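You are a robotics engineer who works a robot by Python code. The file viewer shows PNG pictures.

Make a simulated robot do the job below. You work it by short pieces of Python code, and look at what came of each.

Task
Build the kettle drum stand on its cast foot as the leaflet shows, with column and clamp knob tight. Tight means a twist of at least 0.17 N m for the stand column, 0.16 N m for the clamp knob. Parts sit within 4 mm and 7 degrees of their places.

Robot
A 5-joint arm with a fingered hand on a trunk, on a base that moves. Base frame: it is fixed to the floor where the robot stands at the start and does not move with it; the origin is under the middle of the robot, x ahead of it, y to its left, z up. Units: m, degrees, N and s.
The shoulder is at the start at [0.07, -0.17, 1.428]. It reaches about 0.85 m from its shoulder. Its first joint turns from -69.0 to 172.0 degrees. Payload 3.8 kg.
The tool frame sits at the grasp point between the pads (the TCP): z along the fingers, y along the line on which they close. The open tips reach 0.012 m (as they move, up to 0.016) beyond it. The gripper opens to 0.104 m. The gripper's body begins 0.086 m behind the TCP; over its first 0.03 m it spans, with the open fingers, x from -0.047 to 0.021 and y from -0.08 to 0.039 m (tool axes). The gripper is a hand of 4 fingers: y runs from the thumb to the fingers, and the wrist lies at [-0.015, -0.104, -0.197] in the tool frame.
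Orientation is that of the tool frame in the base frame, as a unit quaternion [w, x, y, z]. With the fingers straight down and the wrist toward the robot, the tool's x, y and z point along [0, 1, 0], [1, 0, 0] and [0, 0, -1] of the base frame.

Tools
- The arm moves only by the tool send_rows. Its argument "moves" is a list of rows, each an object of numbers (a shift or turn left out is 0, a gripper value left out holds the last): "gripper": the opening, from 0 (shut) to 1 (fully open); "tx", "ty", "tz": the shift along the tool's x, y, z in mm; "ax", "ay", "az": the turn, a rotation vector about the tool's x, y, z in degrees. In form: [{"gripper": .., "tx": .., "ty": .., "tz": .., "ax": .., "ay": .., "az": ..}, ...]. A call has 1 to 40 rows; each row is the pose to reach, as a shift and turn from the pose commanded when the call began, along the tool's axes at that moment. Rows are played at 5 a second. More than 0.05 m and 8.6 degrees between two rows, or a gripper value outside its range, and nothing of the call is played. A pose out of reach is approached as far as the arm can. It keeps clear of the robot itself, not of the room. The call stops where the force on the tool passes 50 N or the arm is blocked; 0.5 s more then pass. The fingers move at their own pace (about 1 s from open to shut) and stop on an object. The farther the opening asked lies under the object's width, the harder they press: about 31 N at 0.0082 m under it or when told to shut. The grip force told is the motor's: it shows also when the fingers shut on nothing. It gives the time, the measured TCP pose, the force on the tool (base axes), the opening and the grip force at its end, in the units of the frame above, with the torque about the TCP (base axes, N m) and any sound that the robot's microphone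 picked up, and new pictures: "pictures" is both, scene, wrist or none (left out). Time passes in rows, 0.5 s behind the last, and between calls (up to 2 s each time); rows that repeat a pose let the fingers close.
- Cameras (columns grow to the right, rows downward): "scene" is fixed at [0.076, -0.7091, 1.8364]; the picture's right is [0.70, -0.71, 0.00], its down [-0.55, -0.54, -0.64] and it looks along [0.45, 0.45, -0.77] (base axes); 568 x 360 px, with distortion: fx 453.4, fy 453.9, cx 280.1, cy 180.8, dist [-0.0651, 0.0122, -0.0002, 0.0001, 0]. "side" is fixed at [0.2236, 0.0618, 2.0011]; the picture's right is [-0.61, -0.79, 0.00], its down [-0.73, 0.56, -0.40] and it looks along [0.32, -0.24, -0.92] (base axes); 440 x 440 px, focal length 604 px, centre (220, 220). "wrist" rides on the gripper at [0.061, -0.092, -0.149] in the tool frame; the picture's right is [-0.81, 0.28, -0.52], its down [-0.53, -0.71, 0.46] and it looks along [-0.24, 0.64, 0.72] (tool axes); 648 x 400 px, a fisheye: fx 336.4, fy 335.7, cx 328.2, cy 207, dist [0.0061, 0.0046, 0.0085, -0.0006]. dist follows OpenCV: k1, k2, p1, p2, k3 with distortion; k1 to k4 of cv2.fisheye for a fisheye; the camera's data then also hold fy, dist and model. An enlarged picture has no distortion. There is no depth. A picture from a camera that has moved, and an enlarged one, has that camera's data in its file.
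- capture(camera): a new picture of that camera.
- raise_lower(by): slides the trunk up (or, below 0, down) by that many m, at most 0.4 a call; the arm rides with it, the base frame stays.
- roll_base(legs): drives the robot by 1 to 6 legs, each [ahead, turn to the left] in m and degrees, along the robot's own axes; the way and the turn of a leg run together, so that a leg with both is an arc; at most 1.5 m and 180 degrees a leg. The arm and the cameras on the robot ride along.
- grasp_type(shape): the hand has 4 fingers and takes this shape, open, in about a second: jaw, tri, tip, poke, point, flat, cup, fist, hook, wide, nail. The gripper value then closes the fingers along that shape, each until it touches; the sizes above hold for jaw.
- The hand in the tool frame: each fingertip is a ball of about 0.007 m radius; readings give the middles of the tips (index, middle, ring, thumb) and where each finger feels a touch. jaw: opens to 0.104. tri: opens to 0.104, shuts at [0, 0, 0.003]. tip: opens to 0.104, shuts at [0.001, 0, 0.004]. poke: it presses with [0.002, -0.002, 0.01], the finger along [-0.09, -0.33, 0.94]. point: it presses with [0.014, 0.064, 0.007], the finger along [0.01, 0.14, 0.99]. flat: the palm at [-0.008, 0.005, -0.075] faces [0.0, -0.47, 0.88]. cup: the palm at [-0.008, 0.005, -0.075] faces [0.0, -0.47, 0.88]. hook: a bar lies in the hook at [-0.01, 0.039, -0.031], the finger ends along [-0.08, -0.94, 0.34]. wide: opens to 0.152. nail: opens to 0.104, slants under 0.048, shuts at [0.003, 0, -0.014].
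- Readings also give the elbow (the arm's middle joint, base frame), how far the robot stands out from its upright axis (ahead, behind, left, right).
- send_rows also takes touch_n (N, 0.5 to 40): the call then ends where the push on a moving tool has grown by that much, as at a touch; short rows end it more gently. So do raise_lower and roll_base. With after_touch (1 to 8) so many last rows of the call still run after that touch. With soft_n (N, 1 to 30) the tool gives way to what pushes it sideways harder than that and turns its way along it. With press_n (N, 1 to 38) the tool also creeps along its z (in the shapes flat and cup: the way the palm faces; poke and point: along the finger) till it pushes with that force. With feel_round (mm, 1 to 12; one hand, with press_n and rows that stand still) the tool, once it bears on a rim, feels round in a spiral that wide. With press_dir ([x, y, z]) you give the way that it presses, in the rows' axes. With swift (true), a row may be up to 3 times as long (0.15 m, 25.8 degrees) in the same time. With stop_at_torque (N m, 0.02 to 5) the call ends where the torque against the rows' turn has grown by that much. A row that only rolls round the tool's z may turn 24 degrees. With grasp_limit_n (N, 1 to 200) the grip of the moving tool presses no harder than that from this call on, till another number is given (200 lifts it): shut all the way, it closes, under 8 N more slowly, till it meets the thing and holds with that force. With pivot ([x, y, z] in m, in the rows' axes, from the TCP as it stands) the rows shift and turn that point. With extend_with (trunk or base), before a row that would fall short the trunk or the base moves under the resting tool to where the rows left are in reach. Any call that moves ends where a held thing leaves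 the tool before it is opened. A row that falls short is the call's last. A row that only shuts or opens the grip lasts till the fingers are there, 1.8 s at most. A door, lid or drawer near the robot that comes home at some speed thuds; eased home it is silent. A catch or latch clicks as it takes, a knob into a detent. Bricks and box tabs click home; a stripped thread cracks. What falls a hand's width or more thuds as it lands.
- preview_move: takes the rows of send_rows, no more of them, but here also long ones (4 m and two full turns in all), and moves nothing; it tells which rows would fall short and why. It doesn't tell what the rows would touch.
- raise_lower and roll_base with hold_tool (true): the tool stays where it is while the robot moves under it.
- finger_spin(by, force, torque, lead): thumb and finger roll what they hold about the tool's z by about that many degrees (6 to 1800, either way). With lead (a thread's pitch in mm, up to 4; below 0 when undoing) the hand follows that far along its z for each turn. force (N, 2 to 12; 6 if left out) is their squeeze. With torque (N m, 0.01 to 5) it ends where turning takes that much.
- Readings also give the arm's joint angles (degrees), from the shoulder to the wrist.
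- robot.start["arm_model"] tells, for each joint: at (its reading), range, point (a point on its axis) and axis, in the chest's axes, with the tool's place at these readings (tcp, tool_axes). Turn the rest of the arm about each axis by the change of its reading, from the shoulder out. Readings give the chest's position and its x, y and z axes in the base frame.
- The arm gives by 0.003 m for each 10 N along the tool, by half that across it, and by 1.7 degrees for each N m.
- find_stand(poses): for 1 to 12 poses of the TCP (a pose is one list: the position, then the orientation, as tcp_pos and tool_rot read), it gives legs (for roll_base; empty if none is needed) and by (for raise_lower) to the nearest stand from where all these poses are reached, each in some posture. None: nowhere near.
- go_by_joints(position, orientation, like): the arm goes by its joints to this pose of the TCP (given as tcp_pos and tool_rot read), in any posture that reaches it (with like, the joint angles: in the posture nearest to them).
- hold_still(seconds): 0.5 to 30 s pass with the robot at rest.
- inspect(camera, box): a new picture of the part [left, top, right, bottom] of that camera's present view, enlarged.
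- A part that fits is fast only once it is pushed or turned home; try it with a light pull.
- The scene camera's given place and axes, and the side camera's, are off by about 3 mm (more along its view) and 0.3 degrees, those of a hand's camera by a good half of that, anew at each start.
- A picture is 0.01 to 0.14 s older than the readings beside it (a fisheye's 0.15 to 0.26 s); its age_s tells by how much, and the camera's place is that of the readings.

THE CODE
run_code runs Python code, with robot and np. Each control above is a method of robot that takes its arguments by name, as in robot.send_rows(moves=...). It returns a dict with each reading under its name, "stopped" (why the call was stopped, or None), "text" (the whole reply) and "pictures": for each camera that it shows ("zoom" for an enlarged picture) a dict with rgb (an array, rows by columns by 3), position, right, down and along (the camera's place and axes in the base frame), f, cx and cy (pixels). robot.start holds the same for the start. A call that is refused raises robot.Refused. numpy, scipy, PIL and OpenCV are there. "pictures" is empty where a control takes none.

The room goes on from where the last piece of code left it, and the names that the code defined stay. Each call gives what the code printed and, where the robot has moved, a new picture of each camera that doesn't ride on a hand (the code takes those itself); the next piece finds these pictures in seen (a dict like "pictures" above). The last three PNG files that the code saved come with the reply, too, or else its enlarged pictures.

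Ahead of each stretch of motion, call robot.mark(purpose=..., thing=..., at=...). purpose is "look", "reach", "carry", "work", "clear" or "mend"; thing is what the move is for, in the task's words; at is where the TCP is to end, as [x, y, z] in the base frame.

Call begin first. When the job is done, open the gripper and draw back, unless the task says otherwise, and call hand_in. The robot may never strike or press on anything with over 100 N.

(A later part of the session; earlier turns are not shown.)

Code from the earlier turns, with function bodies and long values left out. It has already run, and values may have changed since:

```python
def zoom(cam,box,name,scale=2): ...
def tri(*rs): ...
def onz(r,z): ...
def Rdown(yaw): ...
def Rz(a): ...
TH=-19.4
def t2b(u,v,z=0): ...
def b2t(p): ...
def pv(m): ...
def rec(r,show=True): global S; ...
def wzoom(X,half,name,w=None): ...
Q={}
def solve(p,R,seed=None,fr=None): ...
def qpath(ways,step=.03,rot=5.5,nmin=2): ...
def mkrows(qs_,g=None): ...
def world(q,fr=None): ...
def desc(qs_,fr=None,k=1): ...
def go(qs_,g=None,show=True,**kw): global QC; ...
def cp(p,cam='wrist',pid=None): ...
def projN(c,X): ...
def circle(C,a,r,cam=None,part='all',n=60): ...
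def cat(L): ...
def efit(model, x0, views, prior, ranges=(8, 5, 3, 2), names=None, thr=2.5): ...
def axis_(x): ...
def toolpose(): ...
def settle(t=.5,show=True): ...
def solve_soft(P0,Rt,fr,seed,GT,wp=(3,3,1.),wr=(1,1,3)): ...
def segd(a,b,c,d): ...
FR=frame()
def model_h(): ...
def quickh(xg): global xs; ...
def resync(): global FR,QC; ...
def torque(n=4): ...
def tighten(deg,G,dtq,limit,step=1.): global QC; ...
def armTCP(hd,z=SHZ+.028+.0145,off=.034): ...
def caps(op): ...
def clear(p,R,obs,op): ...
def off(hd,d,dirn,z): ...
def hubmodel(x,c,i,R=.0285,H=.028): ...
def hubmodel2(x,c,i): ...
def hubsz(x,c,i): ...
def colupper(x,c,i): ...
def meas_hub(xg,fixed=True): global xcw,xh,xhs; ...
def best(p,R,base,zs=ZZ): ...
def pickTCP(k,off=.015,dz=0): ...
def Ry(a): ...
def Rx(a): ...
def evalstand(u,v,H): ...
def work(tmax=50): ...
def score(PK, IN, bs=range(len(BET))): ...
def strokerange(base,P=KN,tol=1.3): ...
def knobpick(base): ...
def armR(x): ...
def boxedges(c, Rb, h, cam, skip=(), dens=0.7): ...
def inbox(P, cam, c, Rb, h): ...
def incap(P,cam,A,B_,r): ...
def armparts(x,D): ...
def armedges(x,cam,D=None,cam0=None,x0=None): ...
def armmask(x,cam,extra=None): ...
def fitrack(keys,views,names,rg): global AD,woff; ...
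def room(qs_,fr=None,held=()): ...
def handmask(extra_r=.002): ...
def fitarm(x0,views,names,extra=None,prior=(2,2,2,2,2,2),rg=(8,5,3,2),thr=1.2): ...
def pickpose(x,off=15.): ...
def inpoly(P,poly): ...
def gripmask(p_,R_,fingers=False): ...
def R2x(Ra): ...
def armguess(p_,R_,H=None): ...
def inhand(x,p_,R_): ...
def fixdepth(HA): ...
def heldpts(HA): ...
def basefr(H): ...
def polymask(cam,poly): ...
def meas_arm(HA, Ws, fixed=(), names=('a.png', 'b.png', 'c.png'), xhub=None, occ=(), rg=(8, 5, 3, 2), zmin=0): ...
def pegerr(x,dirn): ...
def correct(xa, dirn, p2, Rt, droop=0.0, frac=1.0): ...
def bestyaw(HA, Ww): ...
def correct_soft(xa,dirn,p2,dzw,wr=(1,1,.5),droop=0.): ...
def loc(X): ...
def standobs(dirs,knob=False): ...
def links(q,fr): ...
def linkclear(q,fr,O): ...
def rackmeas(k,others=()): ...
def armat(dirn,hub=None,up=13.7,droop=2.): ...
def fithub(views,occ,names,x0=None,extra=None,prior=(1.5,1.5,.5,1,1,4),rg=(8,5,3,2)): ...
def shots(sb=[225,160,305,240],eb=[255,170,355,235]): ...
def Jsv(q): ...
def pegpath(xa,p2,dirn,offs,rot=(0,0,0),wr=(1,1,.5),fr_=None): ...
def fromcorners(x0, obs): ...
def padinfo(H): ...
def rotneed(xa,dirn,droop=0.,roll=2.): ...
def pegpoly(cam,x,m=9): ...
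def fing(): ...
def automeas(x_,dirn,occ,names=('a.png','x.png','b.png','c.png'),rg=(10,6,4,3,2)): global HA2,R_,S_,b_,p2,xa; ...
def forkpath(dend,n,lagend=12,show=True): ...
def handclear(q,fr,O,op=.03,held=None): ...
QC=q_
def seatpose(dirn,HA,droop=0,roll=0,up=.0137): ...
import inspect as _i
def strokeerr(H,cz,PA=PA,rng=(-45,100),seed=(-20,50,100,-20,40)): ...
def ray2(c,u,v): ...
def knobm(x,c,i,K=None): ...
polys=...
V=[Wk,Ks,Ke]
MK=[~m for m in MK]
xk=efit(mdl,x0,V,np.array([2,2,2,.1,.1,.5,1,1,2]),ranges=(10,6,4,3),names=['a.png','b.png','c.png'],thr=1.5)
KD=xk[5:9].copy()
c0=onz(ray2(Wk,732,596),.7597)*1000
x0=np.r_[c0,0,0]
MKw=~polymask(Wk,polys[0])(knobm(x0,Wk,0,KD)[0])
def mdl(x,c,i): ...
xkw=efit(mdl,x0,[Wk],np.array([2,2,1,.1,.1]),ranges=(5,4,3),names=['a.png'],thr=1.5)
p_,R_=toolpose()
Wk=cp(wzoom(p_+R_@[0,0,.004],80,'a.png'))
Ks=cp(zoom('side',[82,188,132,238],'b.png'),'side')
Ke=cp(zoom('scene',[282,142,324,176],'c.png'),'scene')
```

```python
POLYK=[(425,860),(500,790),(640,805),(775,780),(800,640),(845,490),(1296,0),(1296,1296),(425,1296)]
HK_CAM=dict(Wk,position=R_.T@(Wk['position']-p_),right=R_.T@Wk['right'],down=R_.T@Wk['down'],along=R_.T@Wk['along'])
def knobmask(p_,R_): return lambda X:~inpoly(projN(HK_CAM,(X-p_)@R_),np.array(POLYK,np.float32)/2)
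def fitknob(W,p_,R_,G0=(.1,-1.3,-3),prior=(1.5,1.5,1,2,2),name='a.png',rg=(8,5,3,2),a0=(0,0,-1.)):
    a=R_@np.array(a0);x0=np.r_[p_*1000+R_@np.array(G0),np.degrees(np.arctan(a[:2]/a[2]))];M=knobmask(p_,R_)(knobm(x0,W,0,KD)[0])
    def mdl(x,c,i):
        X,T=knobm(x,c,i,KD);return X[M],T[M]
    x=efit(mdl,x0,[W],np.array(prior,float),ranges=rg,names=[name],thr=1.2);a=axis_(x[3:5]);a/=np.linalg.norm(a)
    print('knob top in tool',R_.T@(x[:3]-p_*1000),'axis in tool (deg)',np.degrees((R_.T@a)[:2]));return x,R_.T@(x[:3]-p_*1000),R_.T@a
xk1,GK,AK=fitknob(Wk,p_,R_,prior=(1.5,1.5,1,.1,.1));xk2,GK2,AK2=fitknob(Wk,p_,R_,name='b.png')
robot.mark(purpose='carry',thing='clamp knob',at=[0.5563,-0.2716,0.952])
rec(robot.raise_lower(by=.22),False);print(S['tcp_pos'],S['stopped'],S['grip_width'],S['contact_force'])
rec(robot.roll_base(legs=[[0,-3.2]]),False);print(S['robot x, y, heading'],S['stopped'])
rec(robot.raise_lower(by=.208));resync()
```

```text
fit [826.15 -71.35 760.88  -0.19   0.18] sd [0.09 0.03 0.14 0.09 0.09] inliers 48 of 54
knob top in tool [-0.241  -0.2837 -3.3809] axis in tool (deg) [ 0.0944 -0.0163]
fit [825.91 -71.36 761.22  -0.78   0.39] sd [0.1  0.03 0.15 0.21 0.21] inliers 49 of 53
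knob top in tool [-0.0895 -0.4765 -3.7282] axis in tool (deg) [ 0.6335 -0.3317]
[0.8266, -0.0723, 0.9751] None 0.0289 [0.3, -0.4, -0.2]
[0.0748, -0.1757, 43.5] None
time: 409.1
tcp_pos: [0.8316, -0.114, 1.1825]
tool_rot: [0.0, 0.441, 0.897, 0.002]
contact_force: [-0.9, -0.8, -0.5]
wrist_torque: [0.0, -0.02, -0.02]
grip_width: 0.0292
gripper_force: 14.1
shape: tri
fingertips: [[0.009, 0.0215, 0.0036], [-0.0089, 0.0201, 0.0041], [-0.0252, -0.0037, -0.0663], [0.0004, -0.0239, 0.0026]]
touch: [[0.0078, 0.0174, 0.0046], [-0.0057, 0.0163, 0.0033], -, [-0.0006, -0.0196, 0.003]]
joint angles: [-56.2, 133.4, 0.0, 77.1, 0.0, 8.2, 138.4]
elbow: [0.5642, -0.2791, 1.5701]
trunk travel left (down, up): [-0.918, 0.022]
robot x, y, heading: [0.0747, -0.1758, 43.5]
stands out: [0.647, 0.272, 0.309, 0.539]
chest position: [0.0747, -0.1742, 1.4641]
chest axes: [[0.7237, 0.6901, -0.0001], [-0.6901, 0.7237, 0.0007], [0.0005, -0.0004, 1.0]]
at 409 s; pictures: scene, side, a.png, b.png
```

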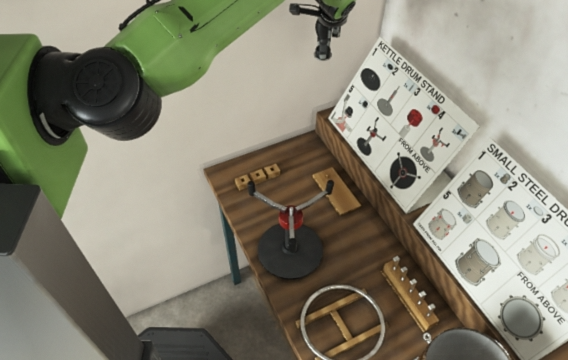

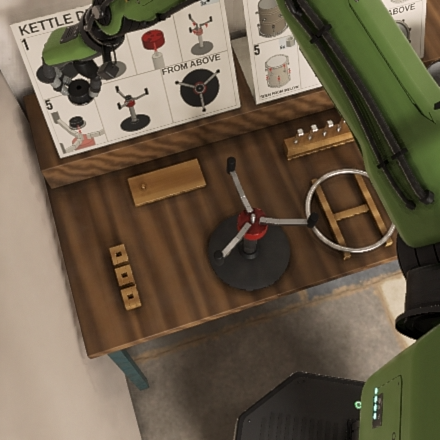

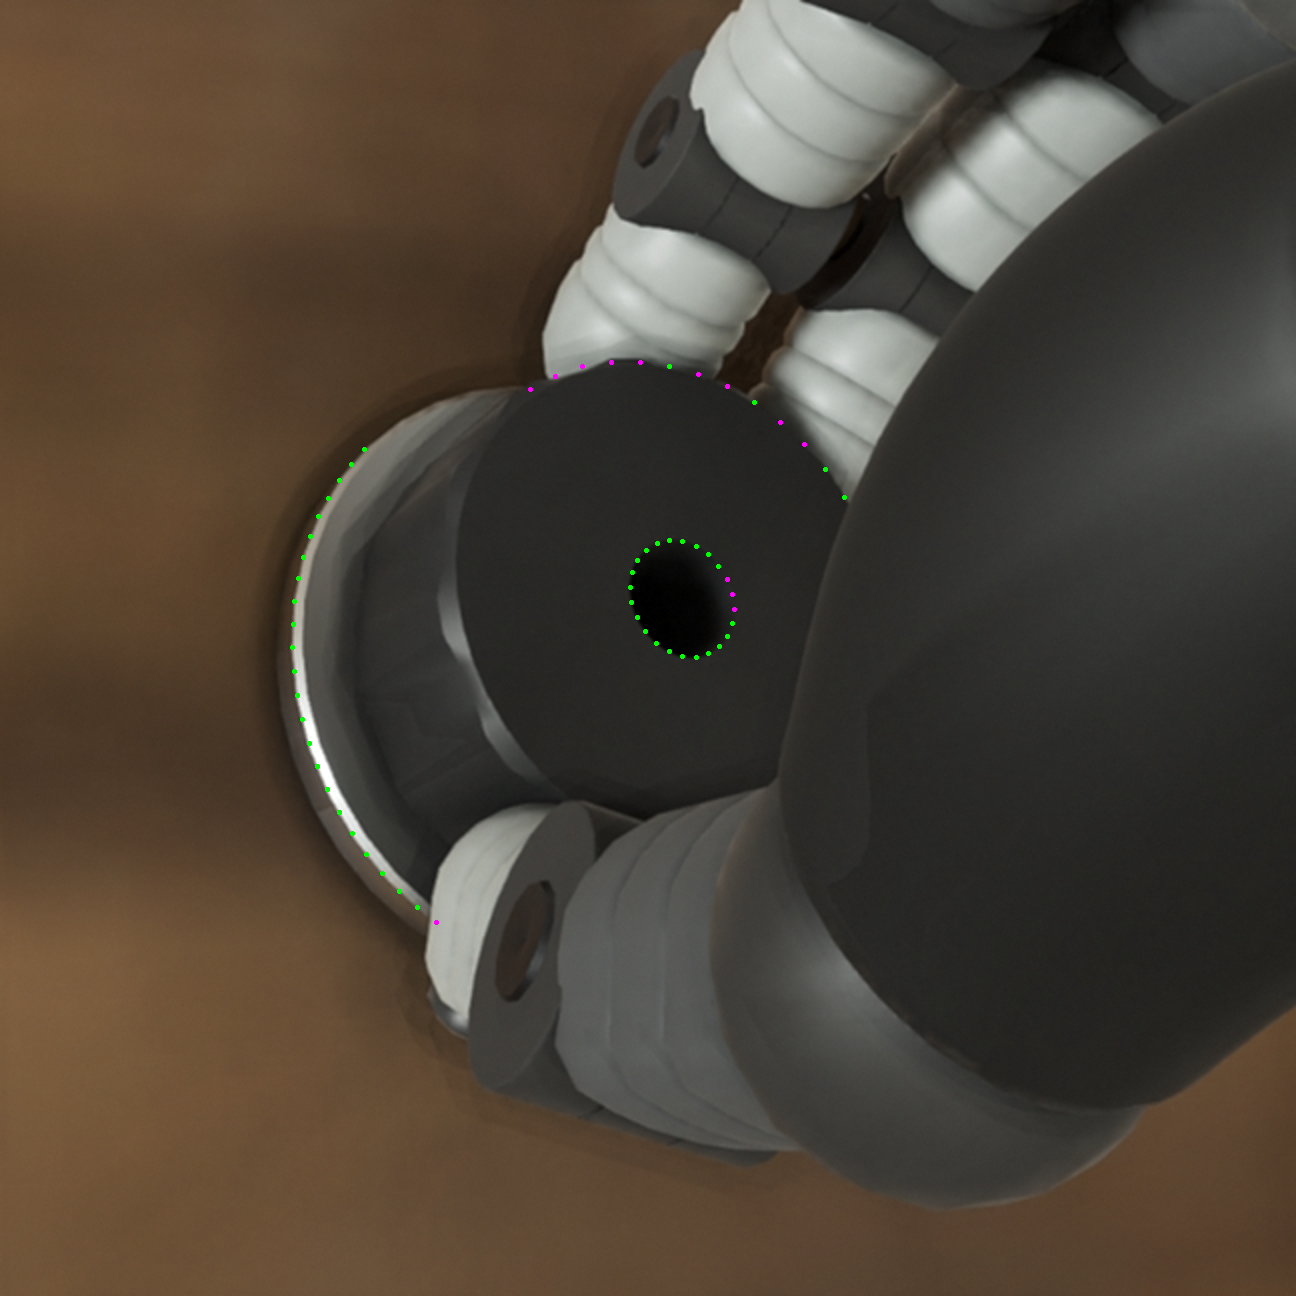

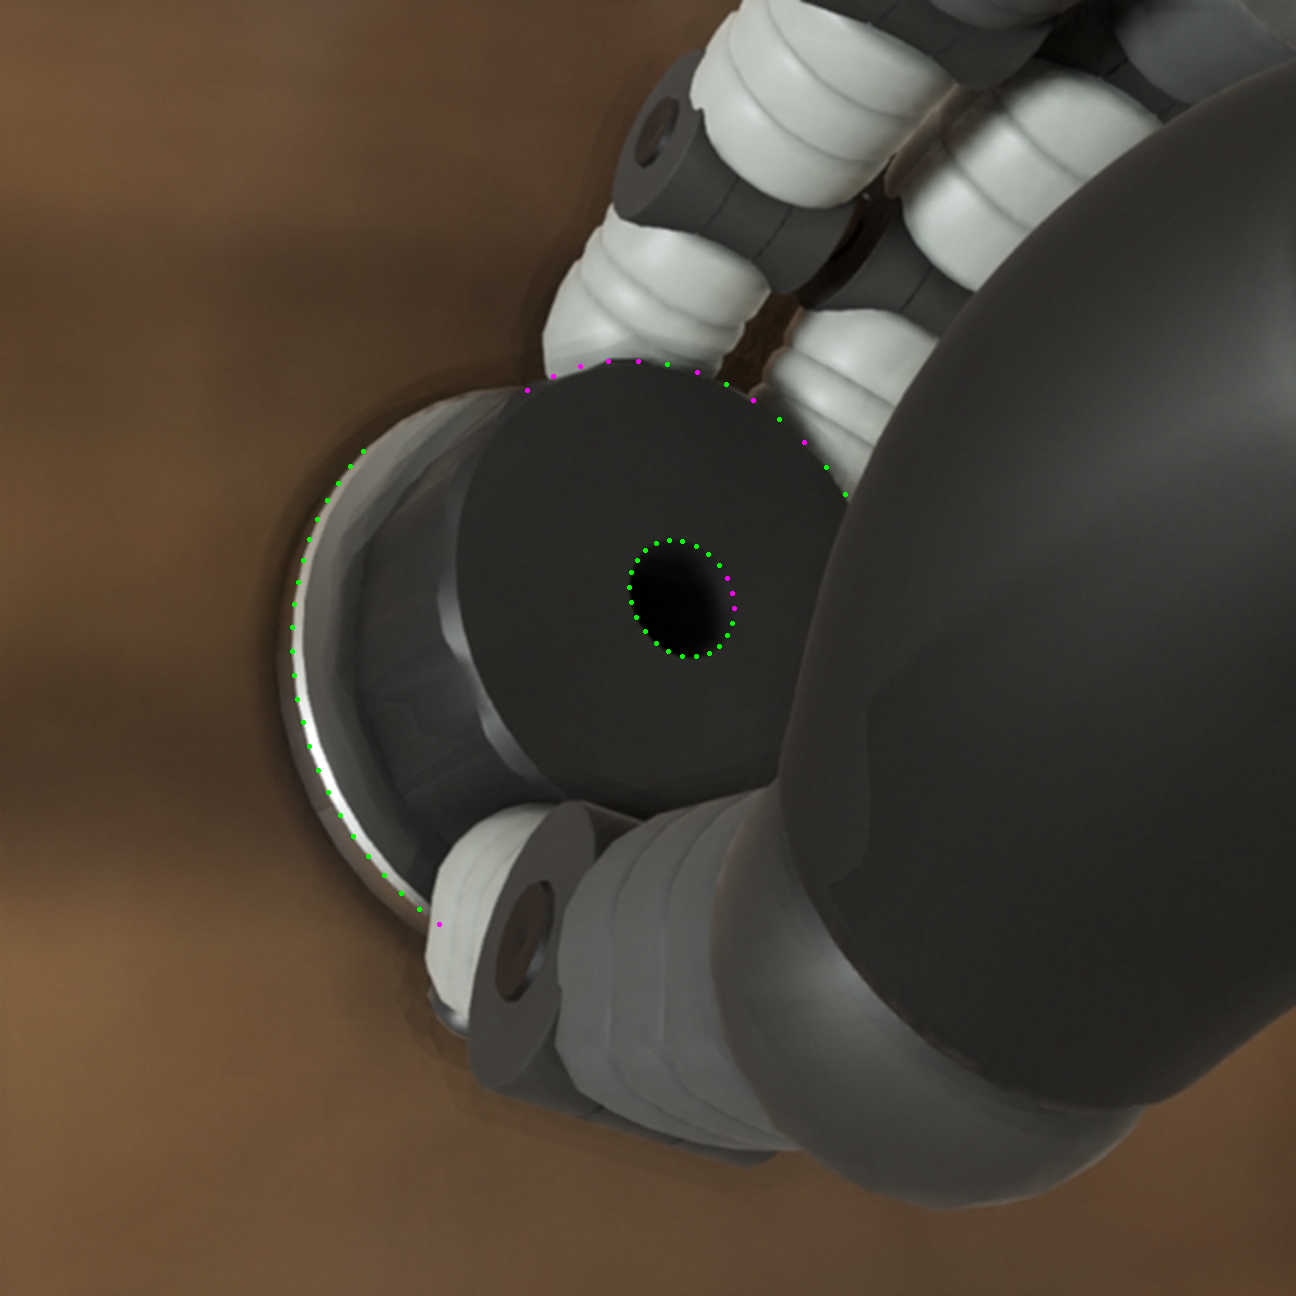

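```python
p_,R_=toolpose();Wk=cp(wzoom(p_+R_@[0,0,.004],80,'a.png'));xk1,GK,AK=fitknob(Wk,p_,R_)
Zs=cp(zoom('side',[235,200,275,240],'b.png'),'side');Ze=cp(zoom('scene',[270,196,314,224],'c.png'),'scene')
```

```text
fit [ 830.55 -113.74 1187.18   -0.25    0.31] sd [0.09 0.02 0.14 0.2  0.28] inliers 46 of 51
knob top in tool [-0.2624 -0.5861 -3.3379] axis in tool (deg) [0.5377 0.2389]
at 409 s; pictures: a.png, b.png, c.png
```

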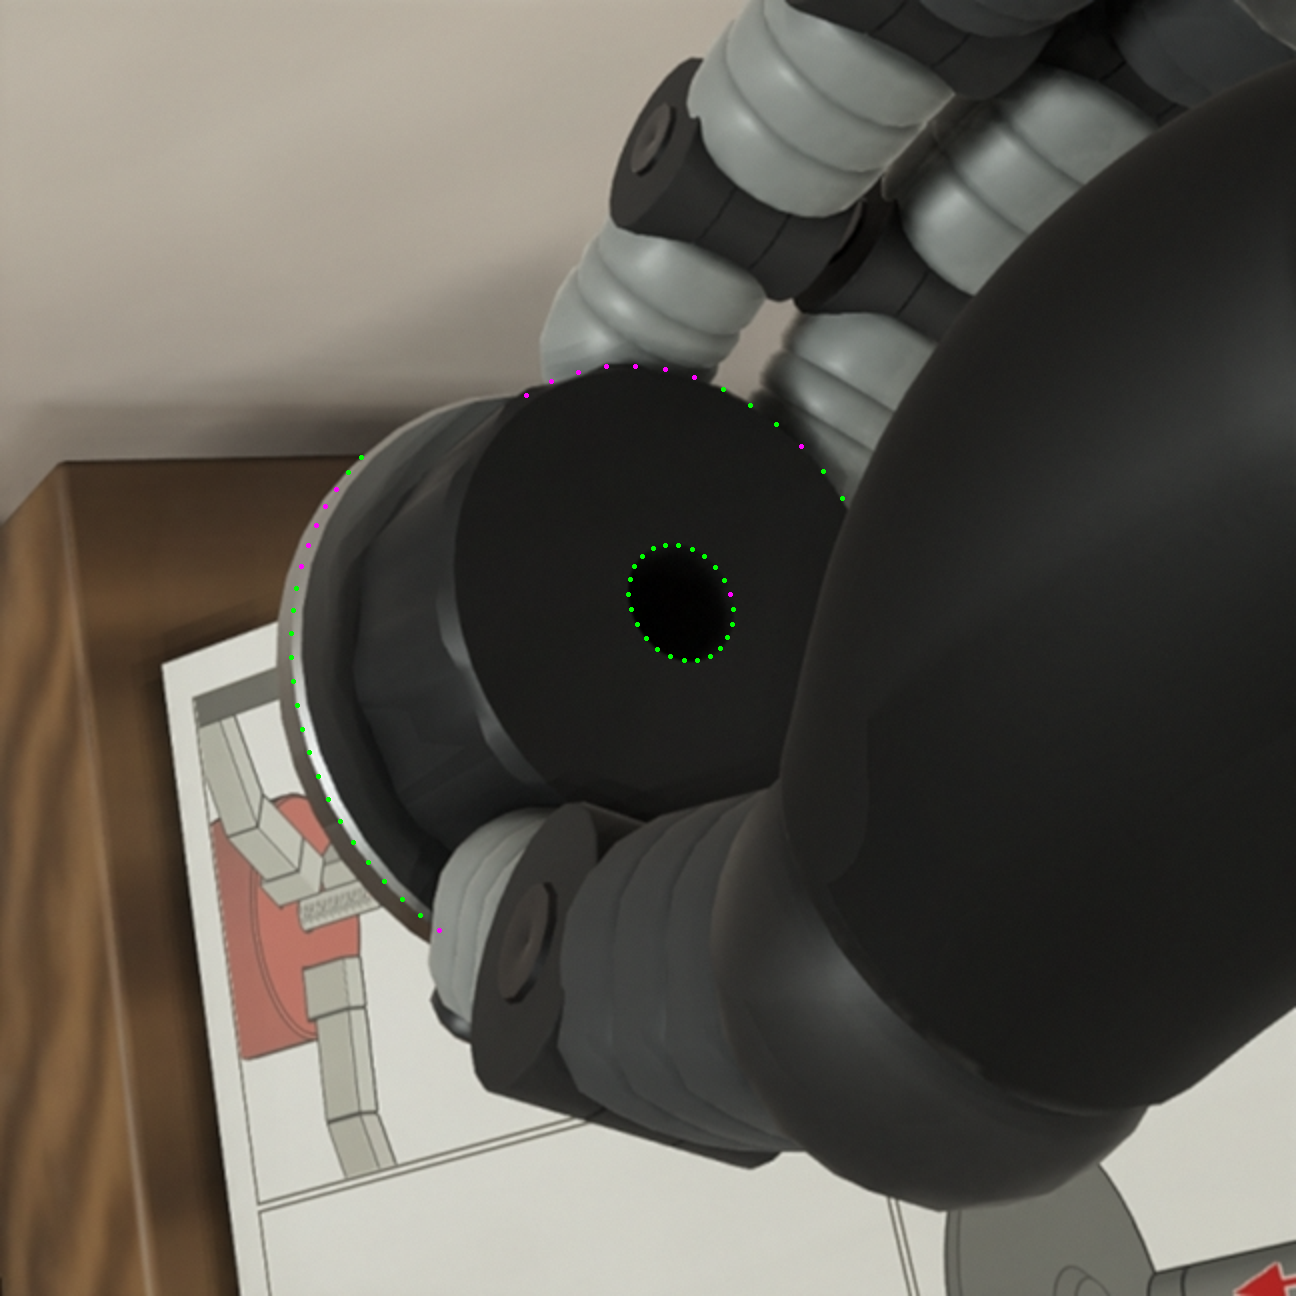

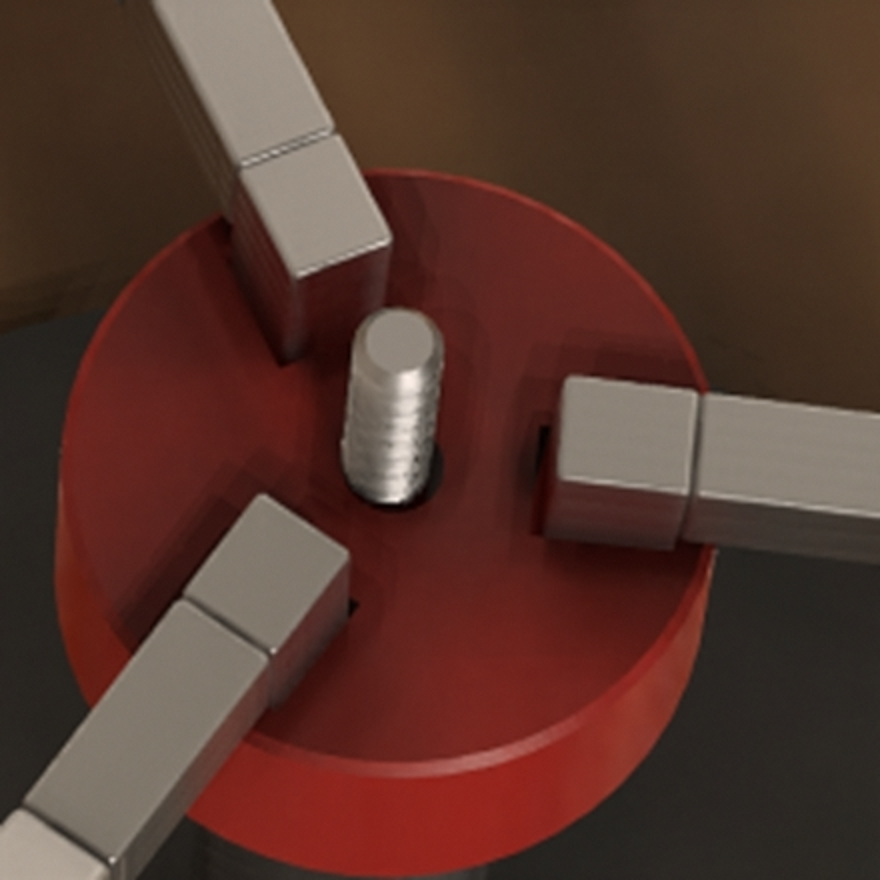

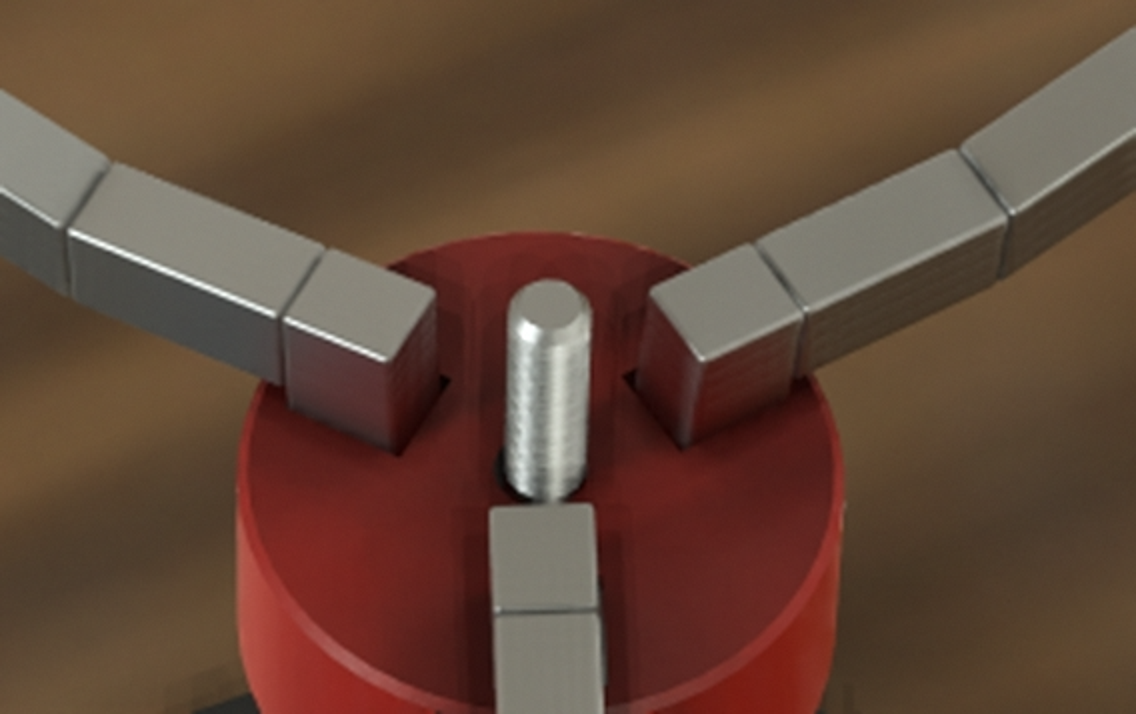

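```python
zoom('side',[40,50,240,165],'a.png');Zs2=cp(zoom('side',[200,150,325,275],'b.png'),'side');Ze2=cp(zoom('scene',[235,165,345,240],'c.png'),'scene')
```

```text
at 409 s; pictures: a.png, b.png, c.png
```

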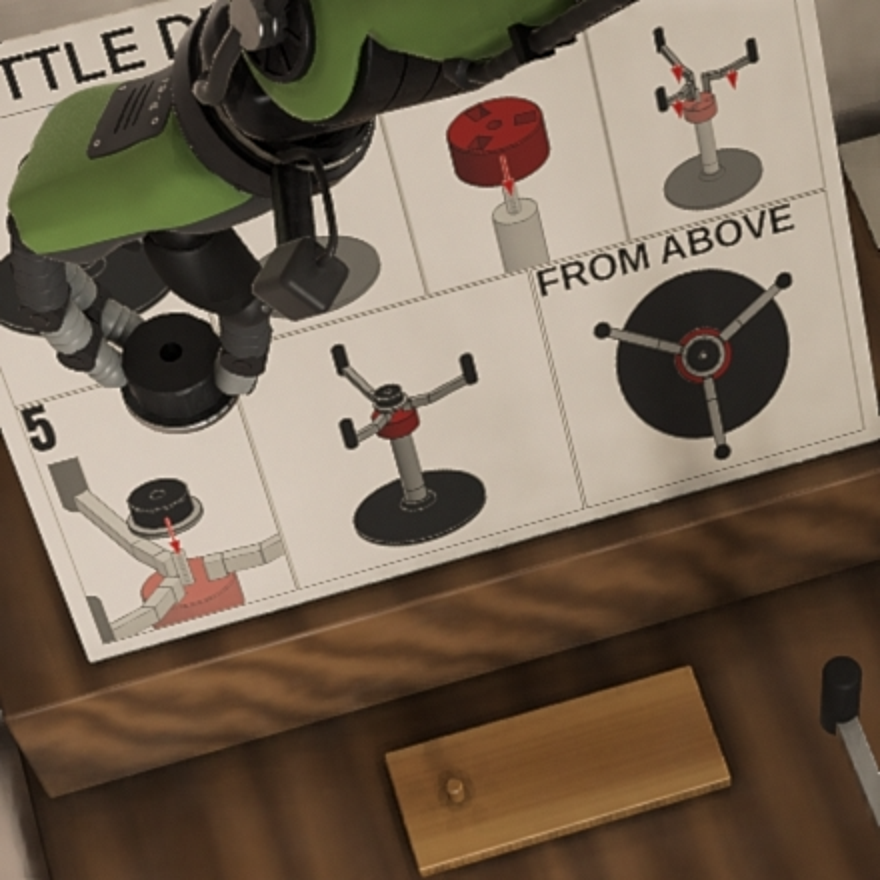

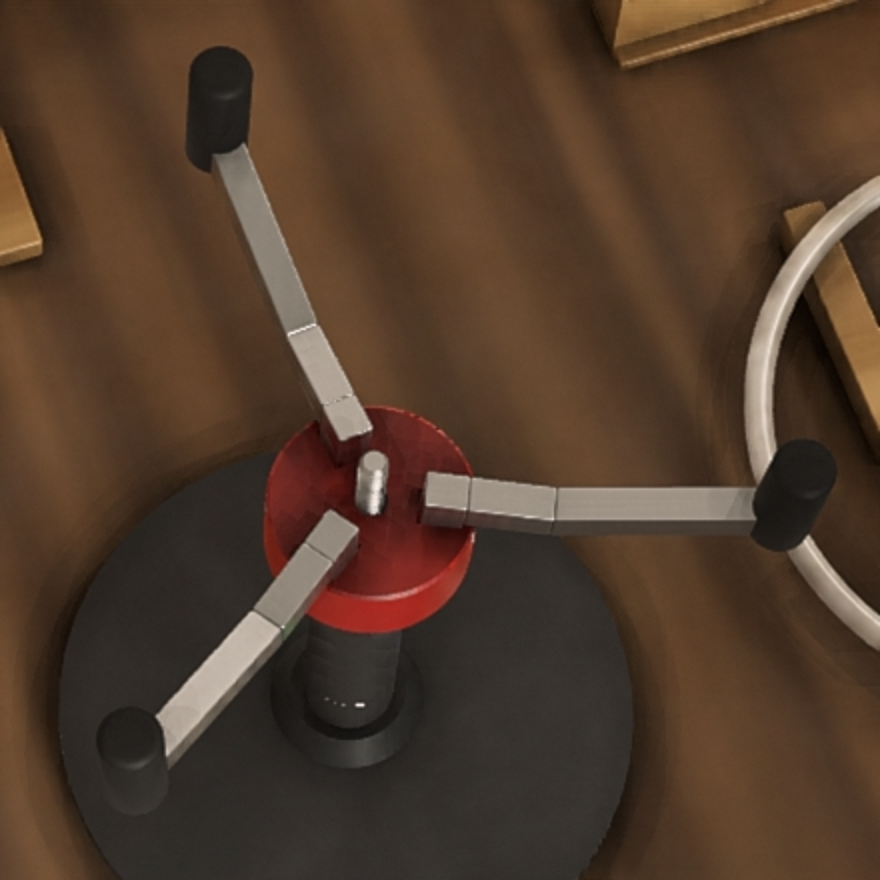

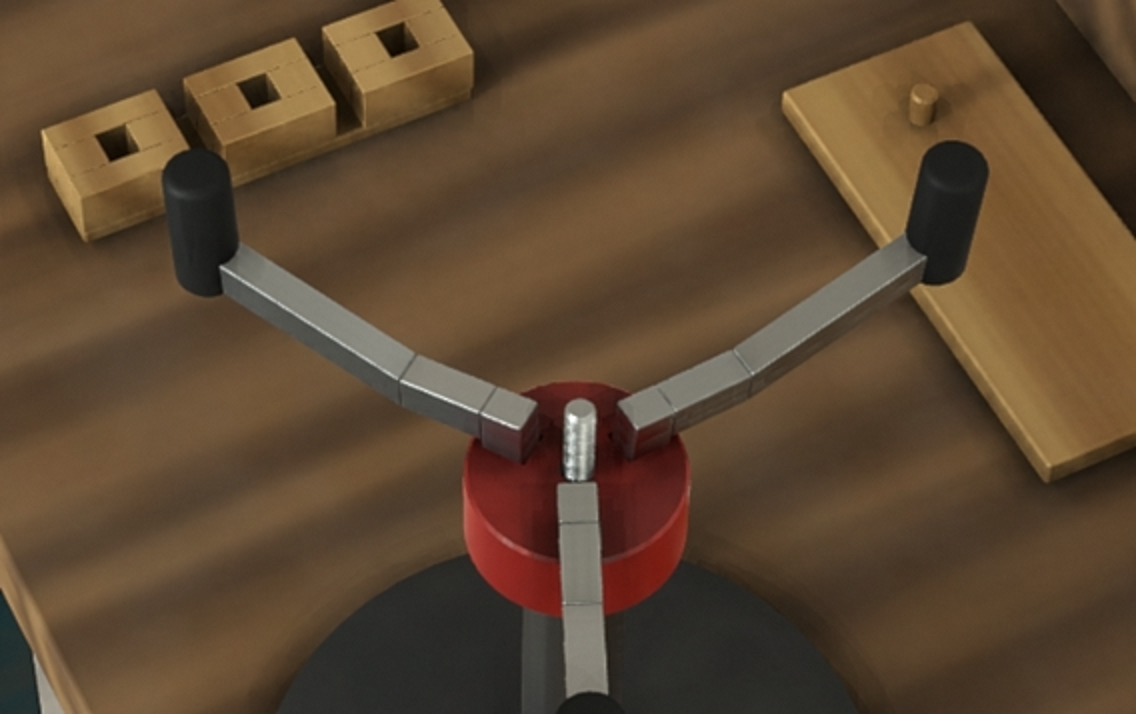

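```python
RT,e=tri(ray2(Zs,398,341),ray2(Ze,551,305));print('rod tip',RT,e)
# inner top corners of the arms
for n,a,b in (('a3 l',(298,275),(651,292)),('a3 r',(391,238),(703,361)),('a1 l',(262,494),(435,291)),('a1 r',(350,552),(388,361)),('a2 far',(565,376),(592,504)),('a2 near',(559,478),(492,507))):
    X,e=tri(ray2(Zs,*a),ray2(Ze,*b));print(n,X,e,'r',np.linalg.norm(X[:2]-RT[:2]).round(4))
ARM=[fitarm(armat(d),[Zs2,Ze2],None,prior=(2,2,2,4,3,3)) for d in(7,127,-113)]
GB=np.array([-.00025,-.0006,.0164])  # knob's bottom centre in the tool
HS=80
qh,dz=solve(np.r_[RT[:2],RT[2]+.010]-Rdown(TH+HS)@GB,Rdown(TH+HS),seed=[-57,80,108,-8,66],fr=FR);print(qh,dz,world(qh,FR)[0])
O3=standobs([a[3] for a in ARM])
def knobclear(q,fr,O):
    p,R=world(q,fr);c=p+R@GB;ring=[c+R@np.array([.023*np.cos(t),.023*np.sin(t),0]) for t in np.linspace(0,6.28,16)]+[c]
    return min(segd(x,x-R[:,2]*.015,A,B_)-ro for x in ring for A,B_,ro in O)
pth=qpath([qh]);desc(pth,FR,2)
print(np.round([knobclear(q,FR,O3) for q in pth],3));print(np.round([handclear(q,FR,O3,.036) for q in pth],3))
```

```text
rod tip [ 0.5565 -0.2715  0.9429] [0.08, 0.08]
a3 l [ 0.5703 -0.2719  0.932 ] [0.08, 0.08] r 0.0138
a3 r [ 0.5682 -0.2809  0.9314] [0.02, 0.02] r 0.015
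a1 l [ 0.5561 -0.2566  0.9312] [0.15, 0.15] r 0.0149
a1 r [ 0.5469 -0.2592  0.9313] [0.07, 0.07] r 0.0156
a2 far [ 0.5486 -0.2847  0.9312] [0.08, 0.08] r 0.0154
a2 near [ 0.5414 -0.2782  0.9313] [0.23, 0.23] r 0.0164
fit [ 574.92 -277.84  930.43    6.33   -2.03    2.31] sd [0.05 0.05 0.1  0.07 0.11 0.16] inliers 257 of 366
fit [ 550.04 -252.3   930.37  125.63    2.63    0.31] sd [0.05 0.04 0.09 0.06 0.08 0.13] inliers 424 of 472
fit [ 541.04 -285.8   930.05 -114.63    2.71    1.97] sd [0.04 0.04 0.08 0.06 0.07 0.11] inliers 404 of 412
[-56.6037  76.8624 107.0331  -6.6384  62.9775] -0.002637730987780473 [ 0.5565 -0.2709  0.972 ]
[-56 132  78   8 136] tbl 1.3163532119314896 tilt 0.2 hd 58
[-56 128  80   7 131] tbl 1.294919679494836 tilt 1.3 hd 59
[-56 122  83   5 123] tbl 1.263319089709353 tilt 2.5 hd 61
[-56 114  87   3 113] tbl 1.2224671390302198 tilt 3.5 hd 64
[-56 106  91   1 102] tbl 1.1748271906245091 tilt 4.0 hd 68
[-56  98  96  -1  91] tbl 1.1246551284199964 tilt 3.8 hd 71
[-57  89 100  -3  80] tbl 1.0775253725909846 tilt 2.8 hd 75
[-57  82 104  -5  70] tbl 1.039136062313248 tilt 1.4 hd 78
[-57  77 107  -7  63] tbl 1.0142157216873156 tilt 0.0 hd 80
[0.273 0.257 0.237 0.214 0.189 0.161 0.132 0.103 0.074 0.047 0.025 0.011 0.012 0.029 0.016 0.014 0.007]
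[0.273 0.257 0.237 0.214 0.189 0.162 0.133 0.104 0.076 0.051 0.032 0.027 0.026 0.034 0.031 0.023 0.021]
at 409 s; pictures: none, as the robot has not moved
```

```python
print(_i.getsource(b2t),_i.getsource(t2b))
ROD=RT.copy();RT=Rz(TH)
print(b2t(Q['knob']),b2t(ROD))
import types
used=set()
for k,v in list(globals().items()):
    if isinstance(v,types.FunctionType):
        def names(c):
            s=set(c.co_names)
            for x in c.co_consts:
                if isinstance(x,types.CodeType): s|=names(x)
            return s
        for n_ in names(v.__code__):
            if n_ in ('HS','GB','GK','AK','KD','V','MK','HK','PK','PA','ARM','RT','O3','E','L','H','X','a','b','e','n','s','o','q','fr','dz','Z','c0','x0','up','res','hd','QQ','polys','vm','zm'): used.add((k,n_))
print(sorted(used))
```

```text
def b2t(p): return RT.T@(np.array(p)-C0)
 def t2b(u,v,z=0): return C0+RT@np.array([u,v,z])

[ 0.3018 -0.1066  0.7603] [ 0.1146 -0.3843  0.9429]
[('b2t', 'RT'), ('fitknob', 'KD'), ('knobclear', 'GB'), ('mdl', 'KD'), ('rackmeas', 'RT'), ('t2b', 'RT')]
at 409 s; pictures: none, as the robot has not moved
```

```python
qh,dz=solve(np.r_[ROD[:2],ROD[2]+.010]-Rdown(TH+HS)@GB,Rdown(TH+HS),seed=[-57,80,108,-8,66],fr=FR)
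qv,e_=solve_soft(np.r_[ROD[:2],0]+Rz(TH+55)@[.10,0,1.025],Rdown(TH+74),FR,(qh*.65+QC*.35),np.zeros(3),wp=(1,1,1),wr=(1.5,1.5,.5));print(qv,e_)
pth=qpath([qv,qh]);desc(pth,FR,2)
print(np.round([knobclear(q,FR,O3) for q in pth],3));print(np.round([handclear(q,FR,O3,.036) for q in pth],3));room(pth,FR);print(pv(mkrows(pth))[:200])
```

```text
[-51.0069  90.5552 107.1    -10.3569  82.6887] [-2.8111 -5.0699  6.8459  2.0976 -1.2143 -0.611 ]
[-56 132  79   7 136] tbl [ 0.3192 -0.1544  1.1759] tilt 0.4 hd 58
[-54 126  84   3 129] tbl [ 0.3076 -0.1818  1.1563] tilt 0.8 hd 59
[-52 118  91  -2 120] tbl [ 0.2841 -0.213   1.1302] tilt 1.6 hd 62
[-50 110  98  -7 108] tbl [ 0.2495 -0.2426  1.1007] tilt 2.5 hd 65
[-49 100 104 -10  96] tbl [ 0.2109 -0.2712  1.0694] tilt 3.0 hd 69
[-51  92 107 -10  85] tbl [ 0.1763 -0.3022  1.0374] tilt 2.6 hd 73
[-53  85 108  -9  75] tbl [ 0.1497 -0.3348  1.0084] tilt 1.6 hd 76
[-55  80 107  -8  68] tbl [ 0.129  -0.3636  0.986 ] tilt 0.6 hd 78
[-57  77 107  -7  63] tbl [ 0.1145 -0.3836  0.972 ] tilt 0.0 hd 80
[0.274 0.258 0.238 0.217 0.193 0.169 0.145 0.122 0.101 0.082 0.067 0.056 0.051 0.035 0.021 0.016 0.007]
[0.274 0.258 0.238 0.216 0.193 0.169 0.146 0.124 0.104 0.087 0.074 0.067 0.059 0.04  0.027 0.021 0.021]
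max v -0.099  max u 0.374  min z 0.960
every row is in reach
at 409 s; pictures: scene, side
```

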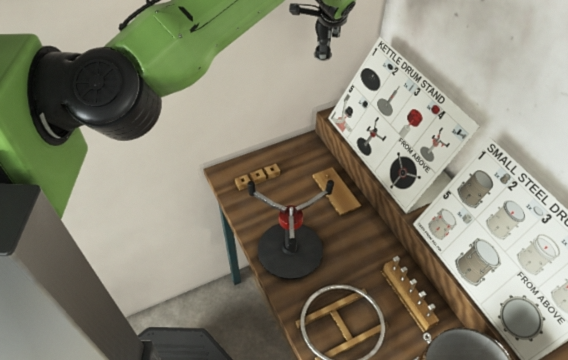

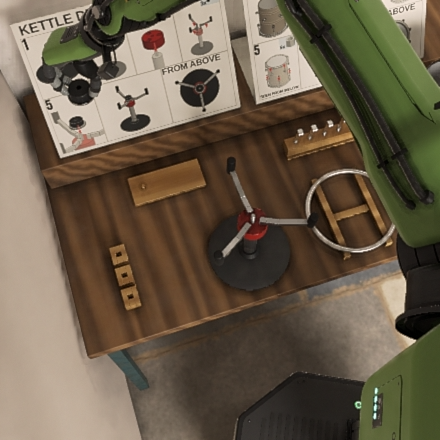

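```python
go(pth,show=False);settle();resync()
p_,R_=toolpose();Wk=cp(wzoom(p_+R_@[0,0,.02],100,'a.png'))
Zs=cp(zoom('side',[228,183,282,237],'b.png'),'side');Ze=cp(zoom('scene',[262,186,322,226],'c.png'),'scene')
```

```text
time: 413.5
tcp_pos: [0.5554, -0.2709, 0.9734]
tool_rot: [0.0, 0.253, 0.967, -0.002]
contact_force: [-0.2, 0.8, -0.3]
mean force: [0.17, -0.15, -0.68]
wrist_torque: [0.0, -0.02, 0.0]
grip_width: 0.0292
gripper_force: 14.2
shape: tri
fingertips: [[0.0088, 0.0203, 0.0043], [-0.0089, 0.0201, 0.0041], [-0.0252, -0.0037, -0.0663], [0.0004, -0.0239, 0.0026]]
touch: [[0.0074, 0.0163, 0.0043], [-0.0072, 0.0166, 0.005], -, [-0.0003, -0.0195, 0.0033]]
joint angles: [-56.7, 77.0, 0.0, 107.0, 0.0, -6.5, 63.1]
elbow: [0.4368, -0.516, 1.4002]
trunk travel left (down, up): [-0.918, 0.022]
robot x, y, heading: [0.0747, -0.1758, 43.5]
stands out: [0.342, 0.272, 0.309, 0.569]
chest position: [0.0734, -0.1739, 1.4655]
chest axes: [[0.7238, 0.6901, 0.0001], [-0.6901, 0.7238, 0.0003], [0.0002, -0.0003, 1.0]]
at 413 s; pictures: scene, side, a.png, b.png, c.png
```

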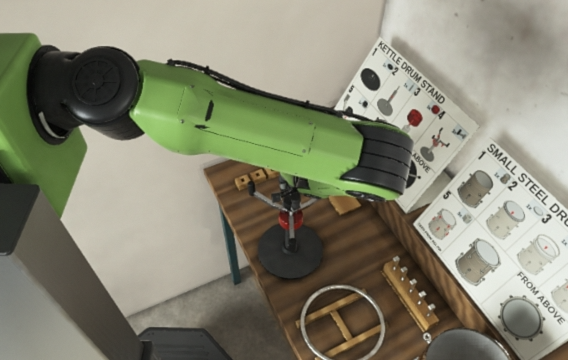

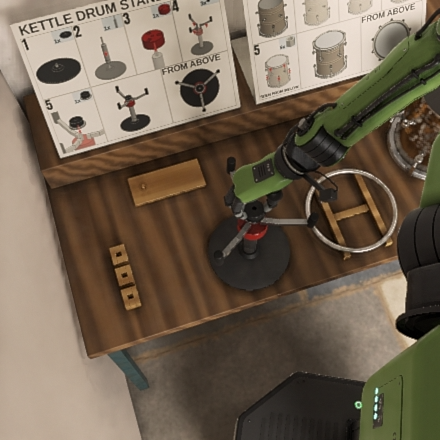

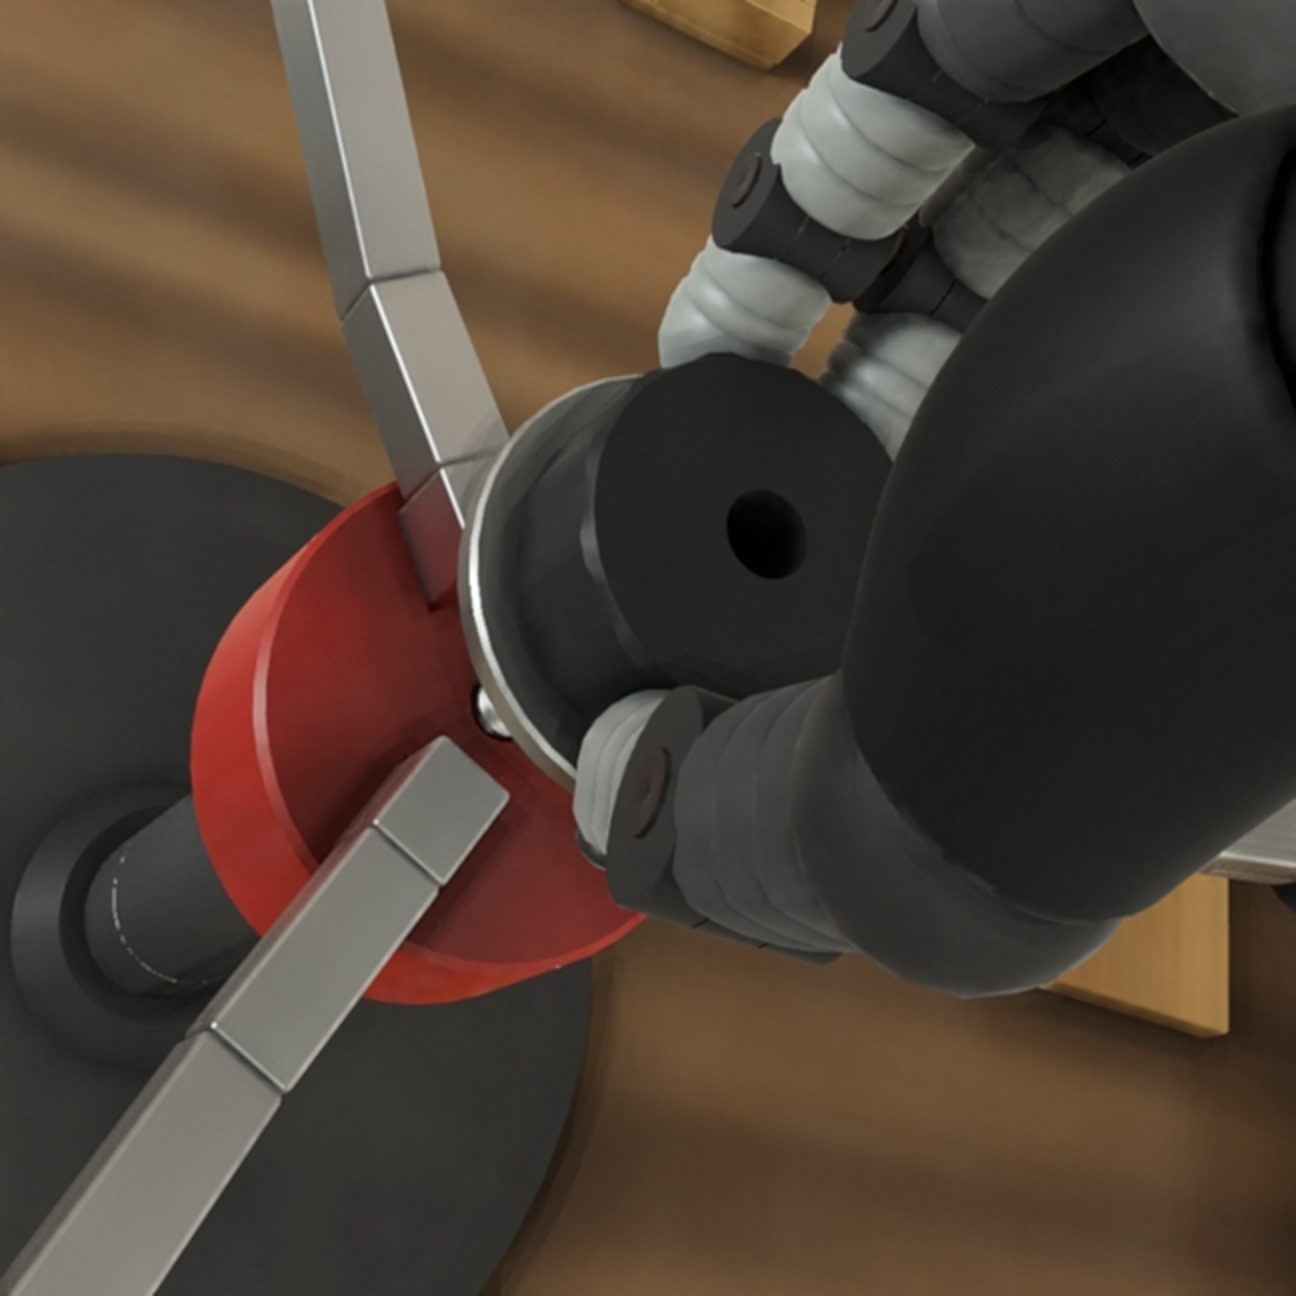

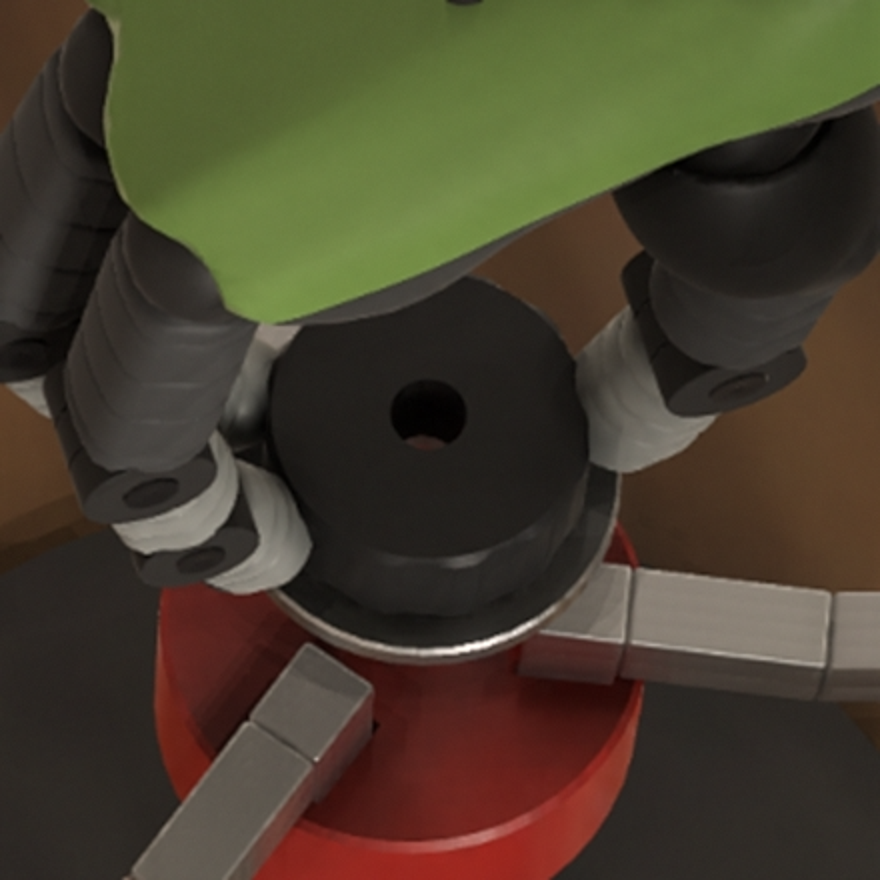

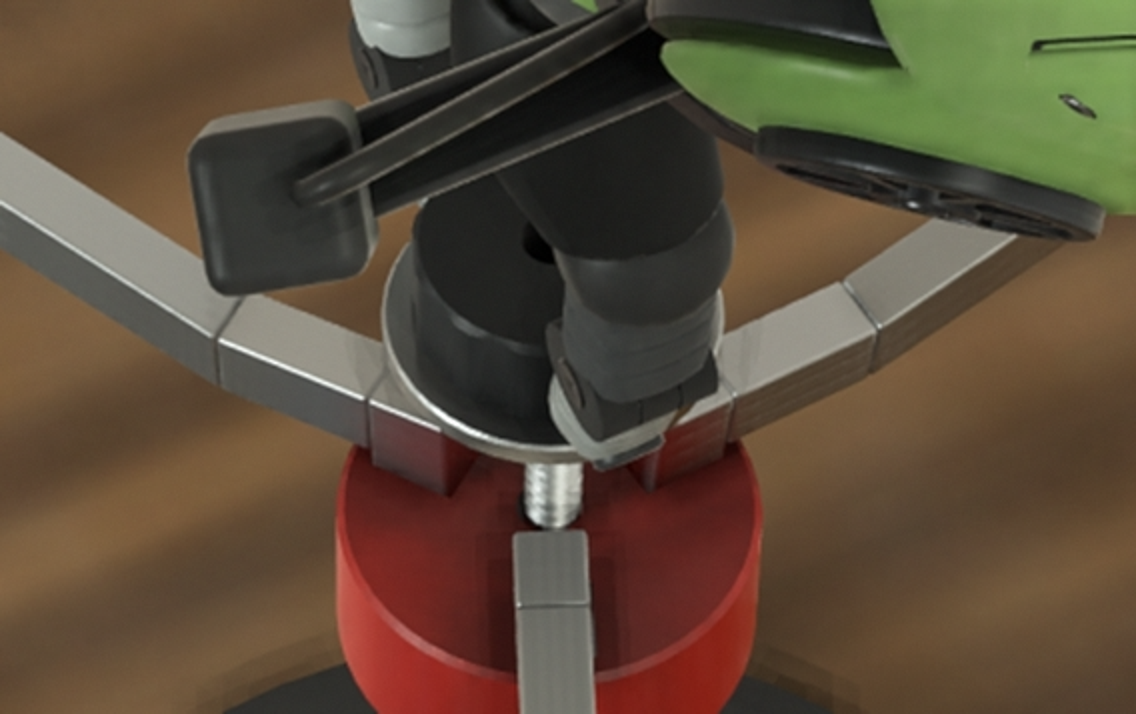

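```python
def knobm2(x,c,i):
    C=x[:3]/1000;a=axis_(x[3:5]);a/=np.linalg.norm(a);rh,rg,rw,hw=KD/1000
    return cat([circle(C,a,rh,c,'all',24),circle(C-a*.0007,a,rg,c,'far',50),circle(C-a*x[5]/1000,a,x[6]/1000,c,'near',70),circle(C-a*hw,a,rw,c,'far',60)])
def fitK(views,vis,x0,names,prior=(2,2,2,.5,.5,.7,.3),rg=(8,5,3,2)):
    MKs=[]
    for v,pl in zip(views,vis):
        X=knobm2(x0,v,0)[0];m=np.zeros(len(X),bool)
        for p in pl: m|=polymask(v,p)(X)
        # far washer rim hidden behind the grip
        C=x0[:3]/1000;m[-30:]&=~incap(X[-30:],v,C,C-[0,0,.016],.0195);MKs.append(m)
    def md(x,c,i):
        X,T=knobm2(x,c,i);return X[MKs[i]],T[MKs[i]]
    return efit(md,x0,views,np.array(prior,float),ranges=rg,names=names,thr=1.2)
c0,e_=tri(ray2(Zs,428,414.5),ray2(Ze,551,241));print(c0,e_)
vis=[[[(380,365),(480,365),(480,432),(380,432)],[(490,275),(600,275),(600,360),(490,360)],[(290,600),(330,590),(600,560),(600,480),(640,480),(640,680),(290,680)]],
     [[(370,265),(405,240),(405,200),(425,195),(430,380),(560,440),(560,480),(370,480)],[(510,225),(548,225),(548,270),(510,270)],[(712,285),(740,285),(740,345),(712,345)]]]
xK=fitK([Zs,Ze],vis,np.r_[c0*1000,0,0,19.3,23.],['b.png','c.png'])
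xk1,GK,AK=fitknob(Wk,p_,R_);print('tool tilt',np.degrees(R_[:2,2]))
a_=axis_(xK[3:5]);KB=xK[:3]-a_*19.7;print('knob bottom - rod tip',KB-ROD*1000,' by readings',np.array(S['tcp_pos'])*1000+R_@(GK+[0,0,19.7])-ROD*1000)
```

```text
[ 0.5551 -0.2712  0.9781] [0.06, 0.06]
fit [ 555.31 -271.38  977.88    0.17    0.57   16.27   22.33] sd [0.06 0.05 0.14 0.33 0.28 0.28 0.1 ] inliers 55 of 72
fit [ 559.12 -270.1   976.03   -1.88   -0.21] sd [0.11 0.07 0.19 0.26 0.28] inliers 56 of 58
knob top in tool [-1.614   1.3335 -0.139 ] axis in tool (deg) [ 1.5169 -1.1219]
tool tilt [ 0.0052 -0.0244]
knob bottom - rod tip [-1.1969 -0.066  15.2577]  by readings [ 1.0099  0.9791 10.9173]
at 413 s; pictures: b.png, c.png, a.png
```

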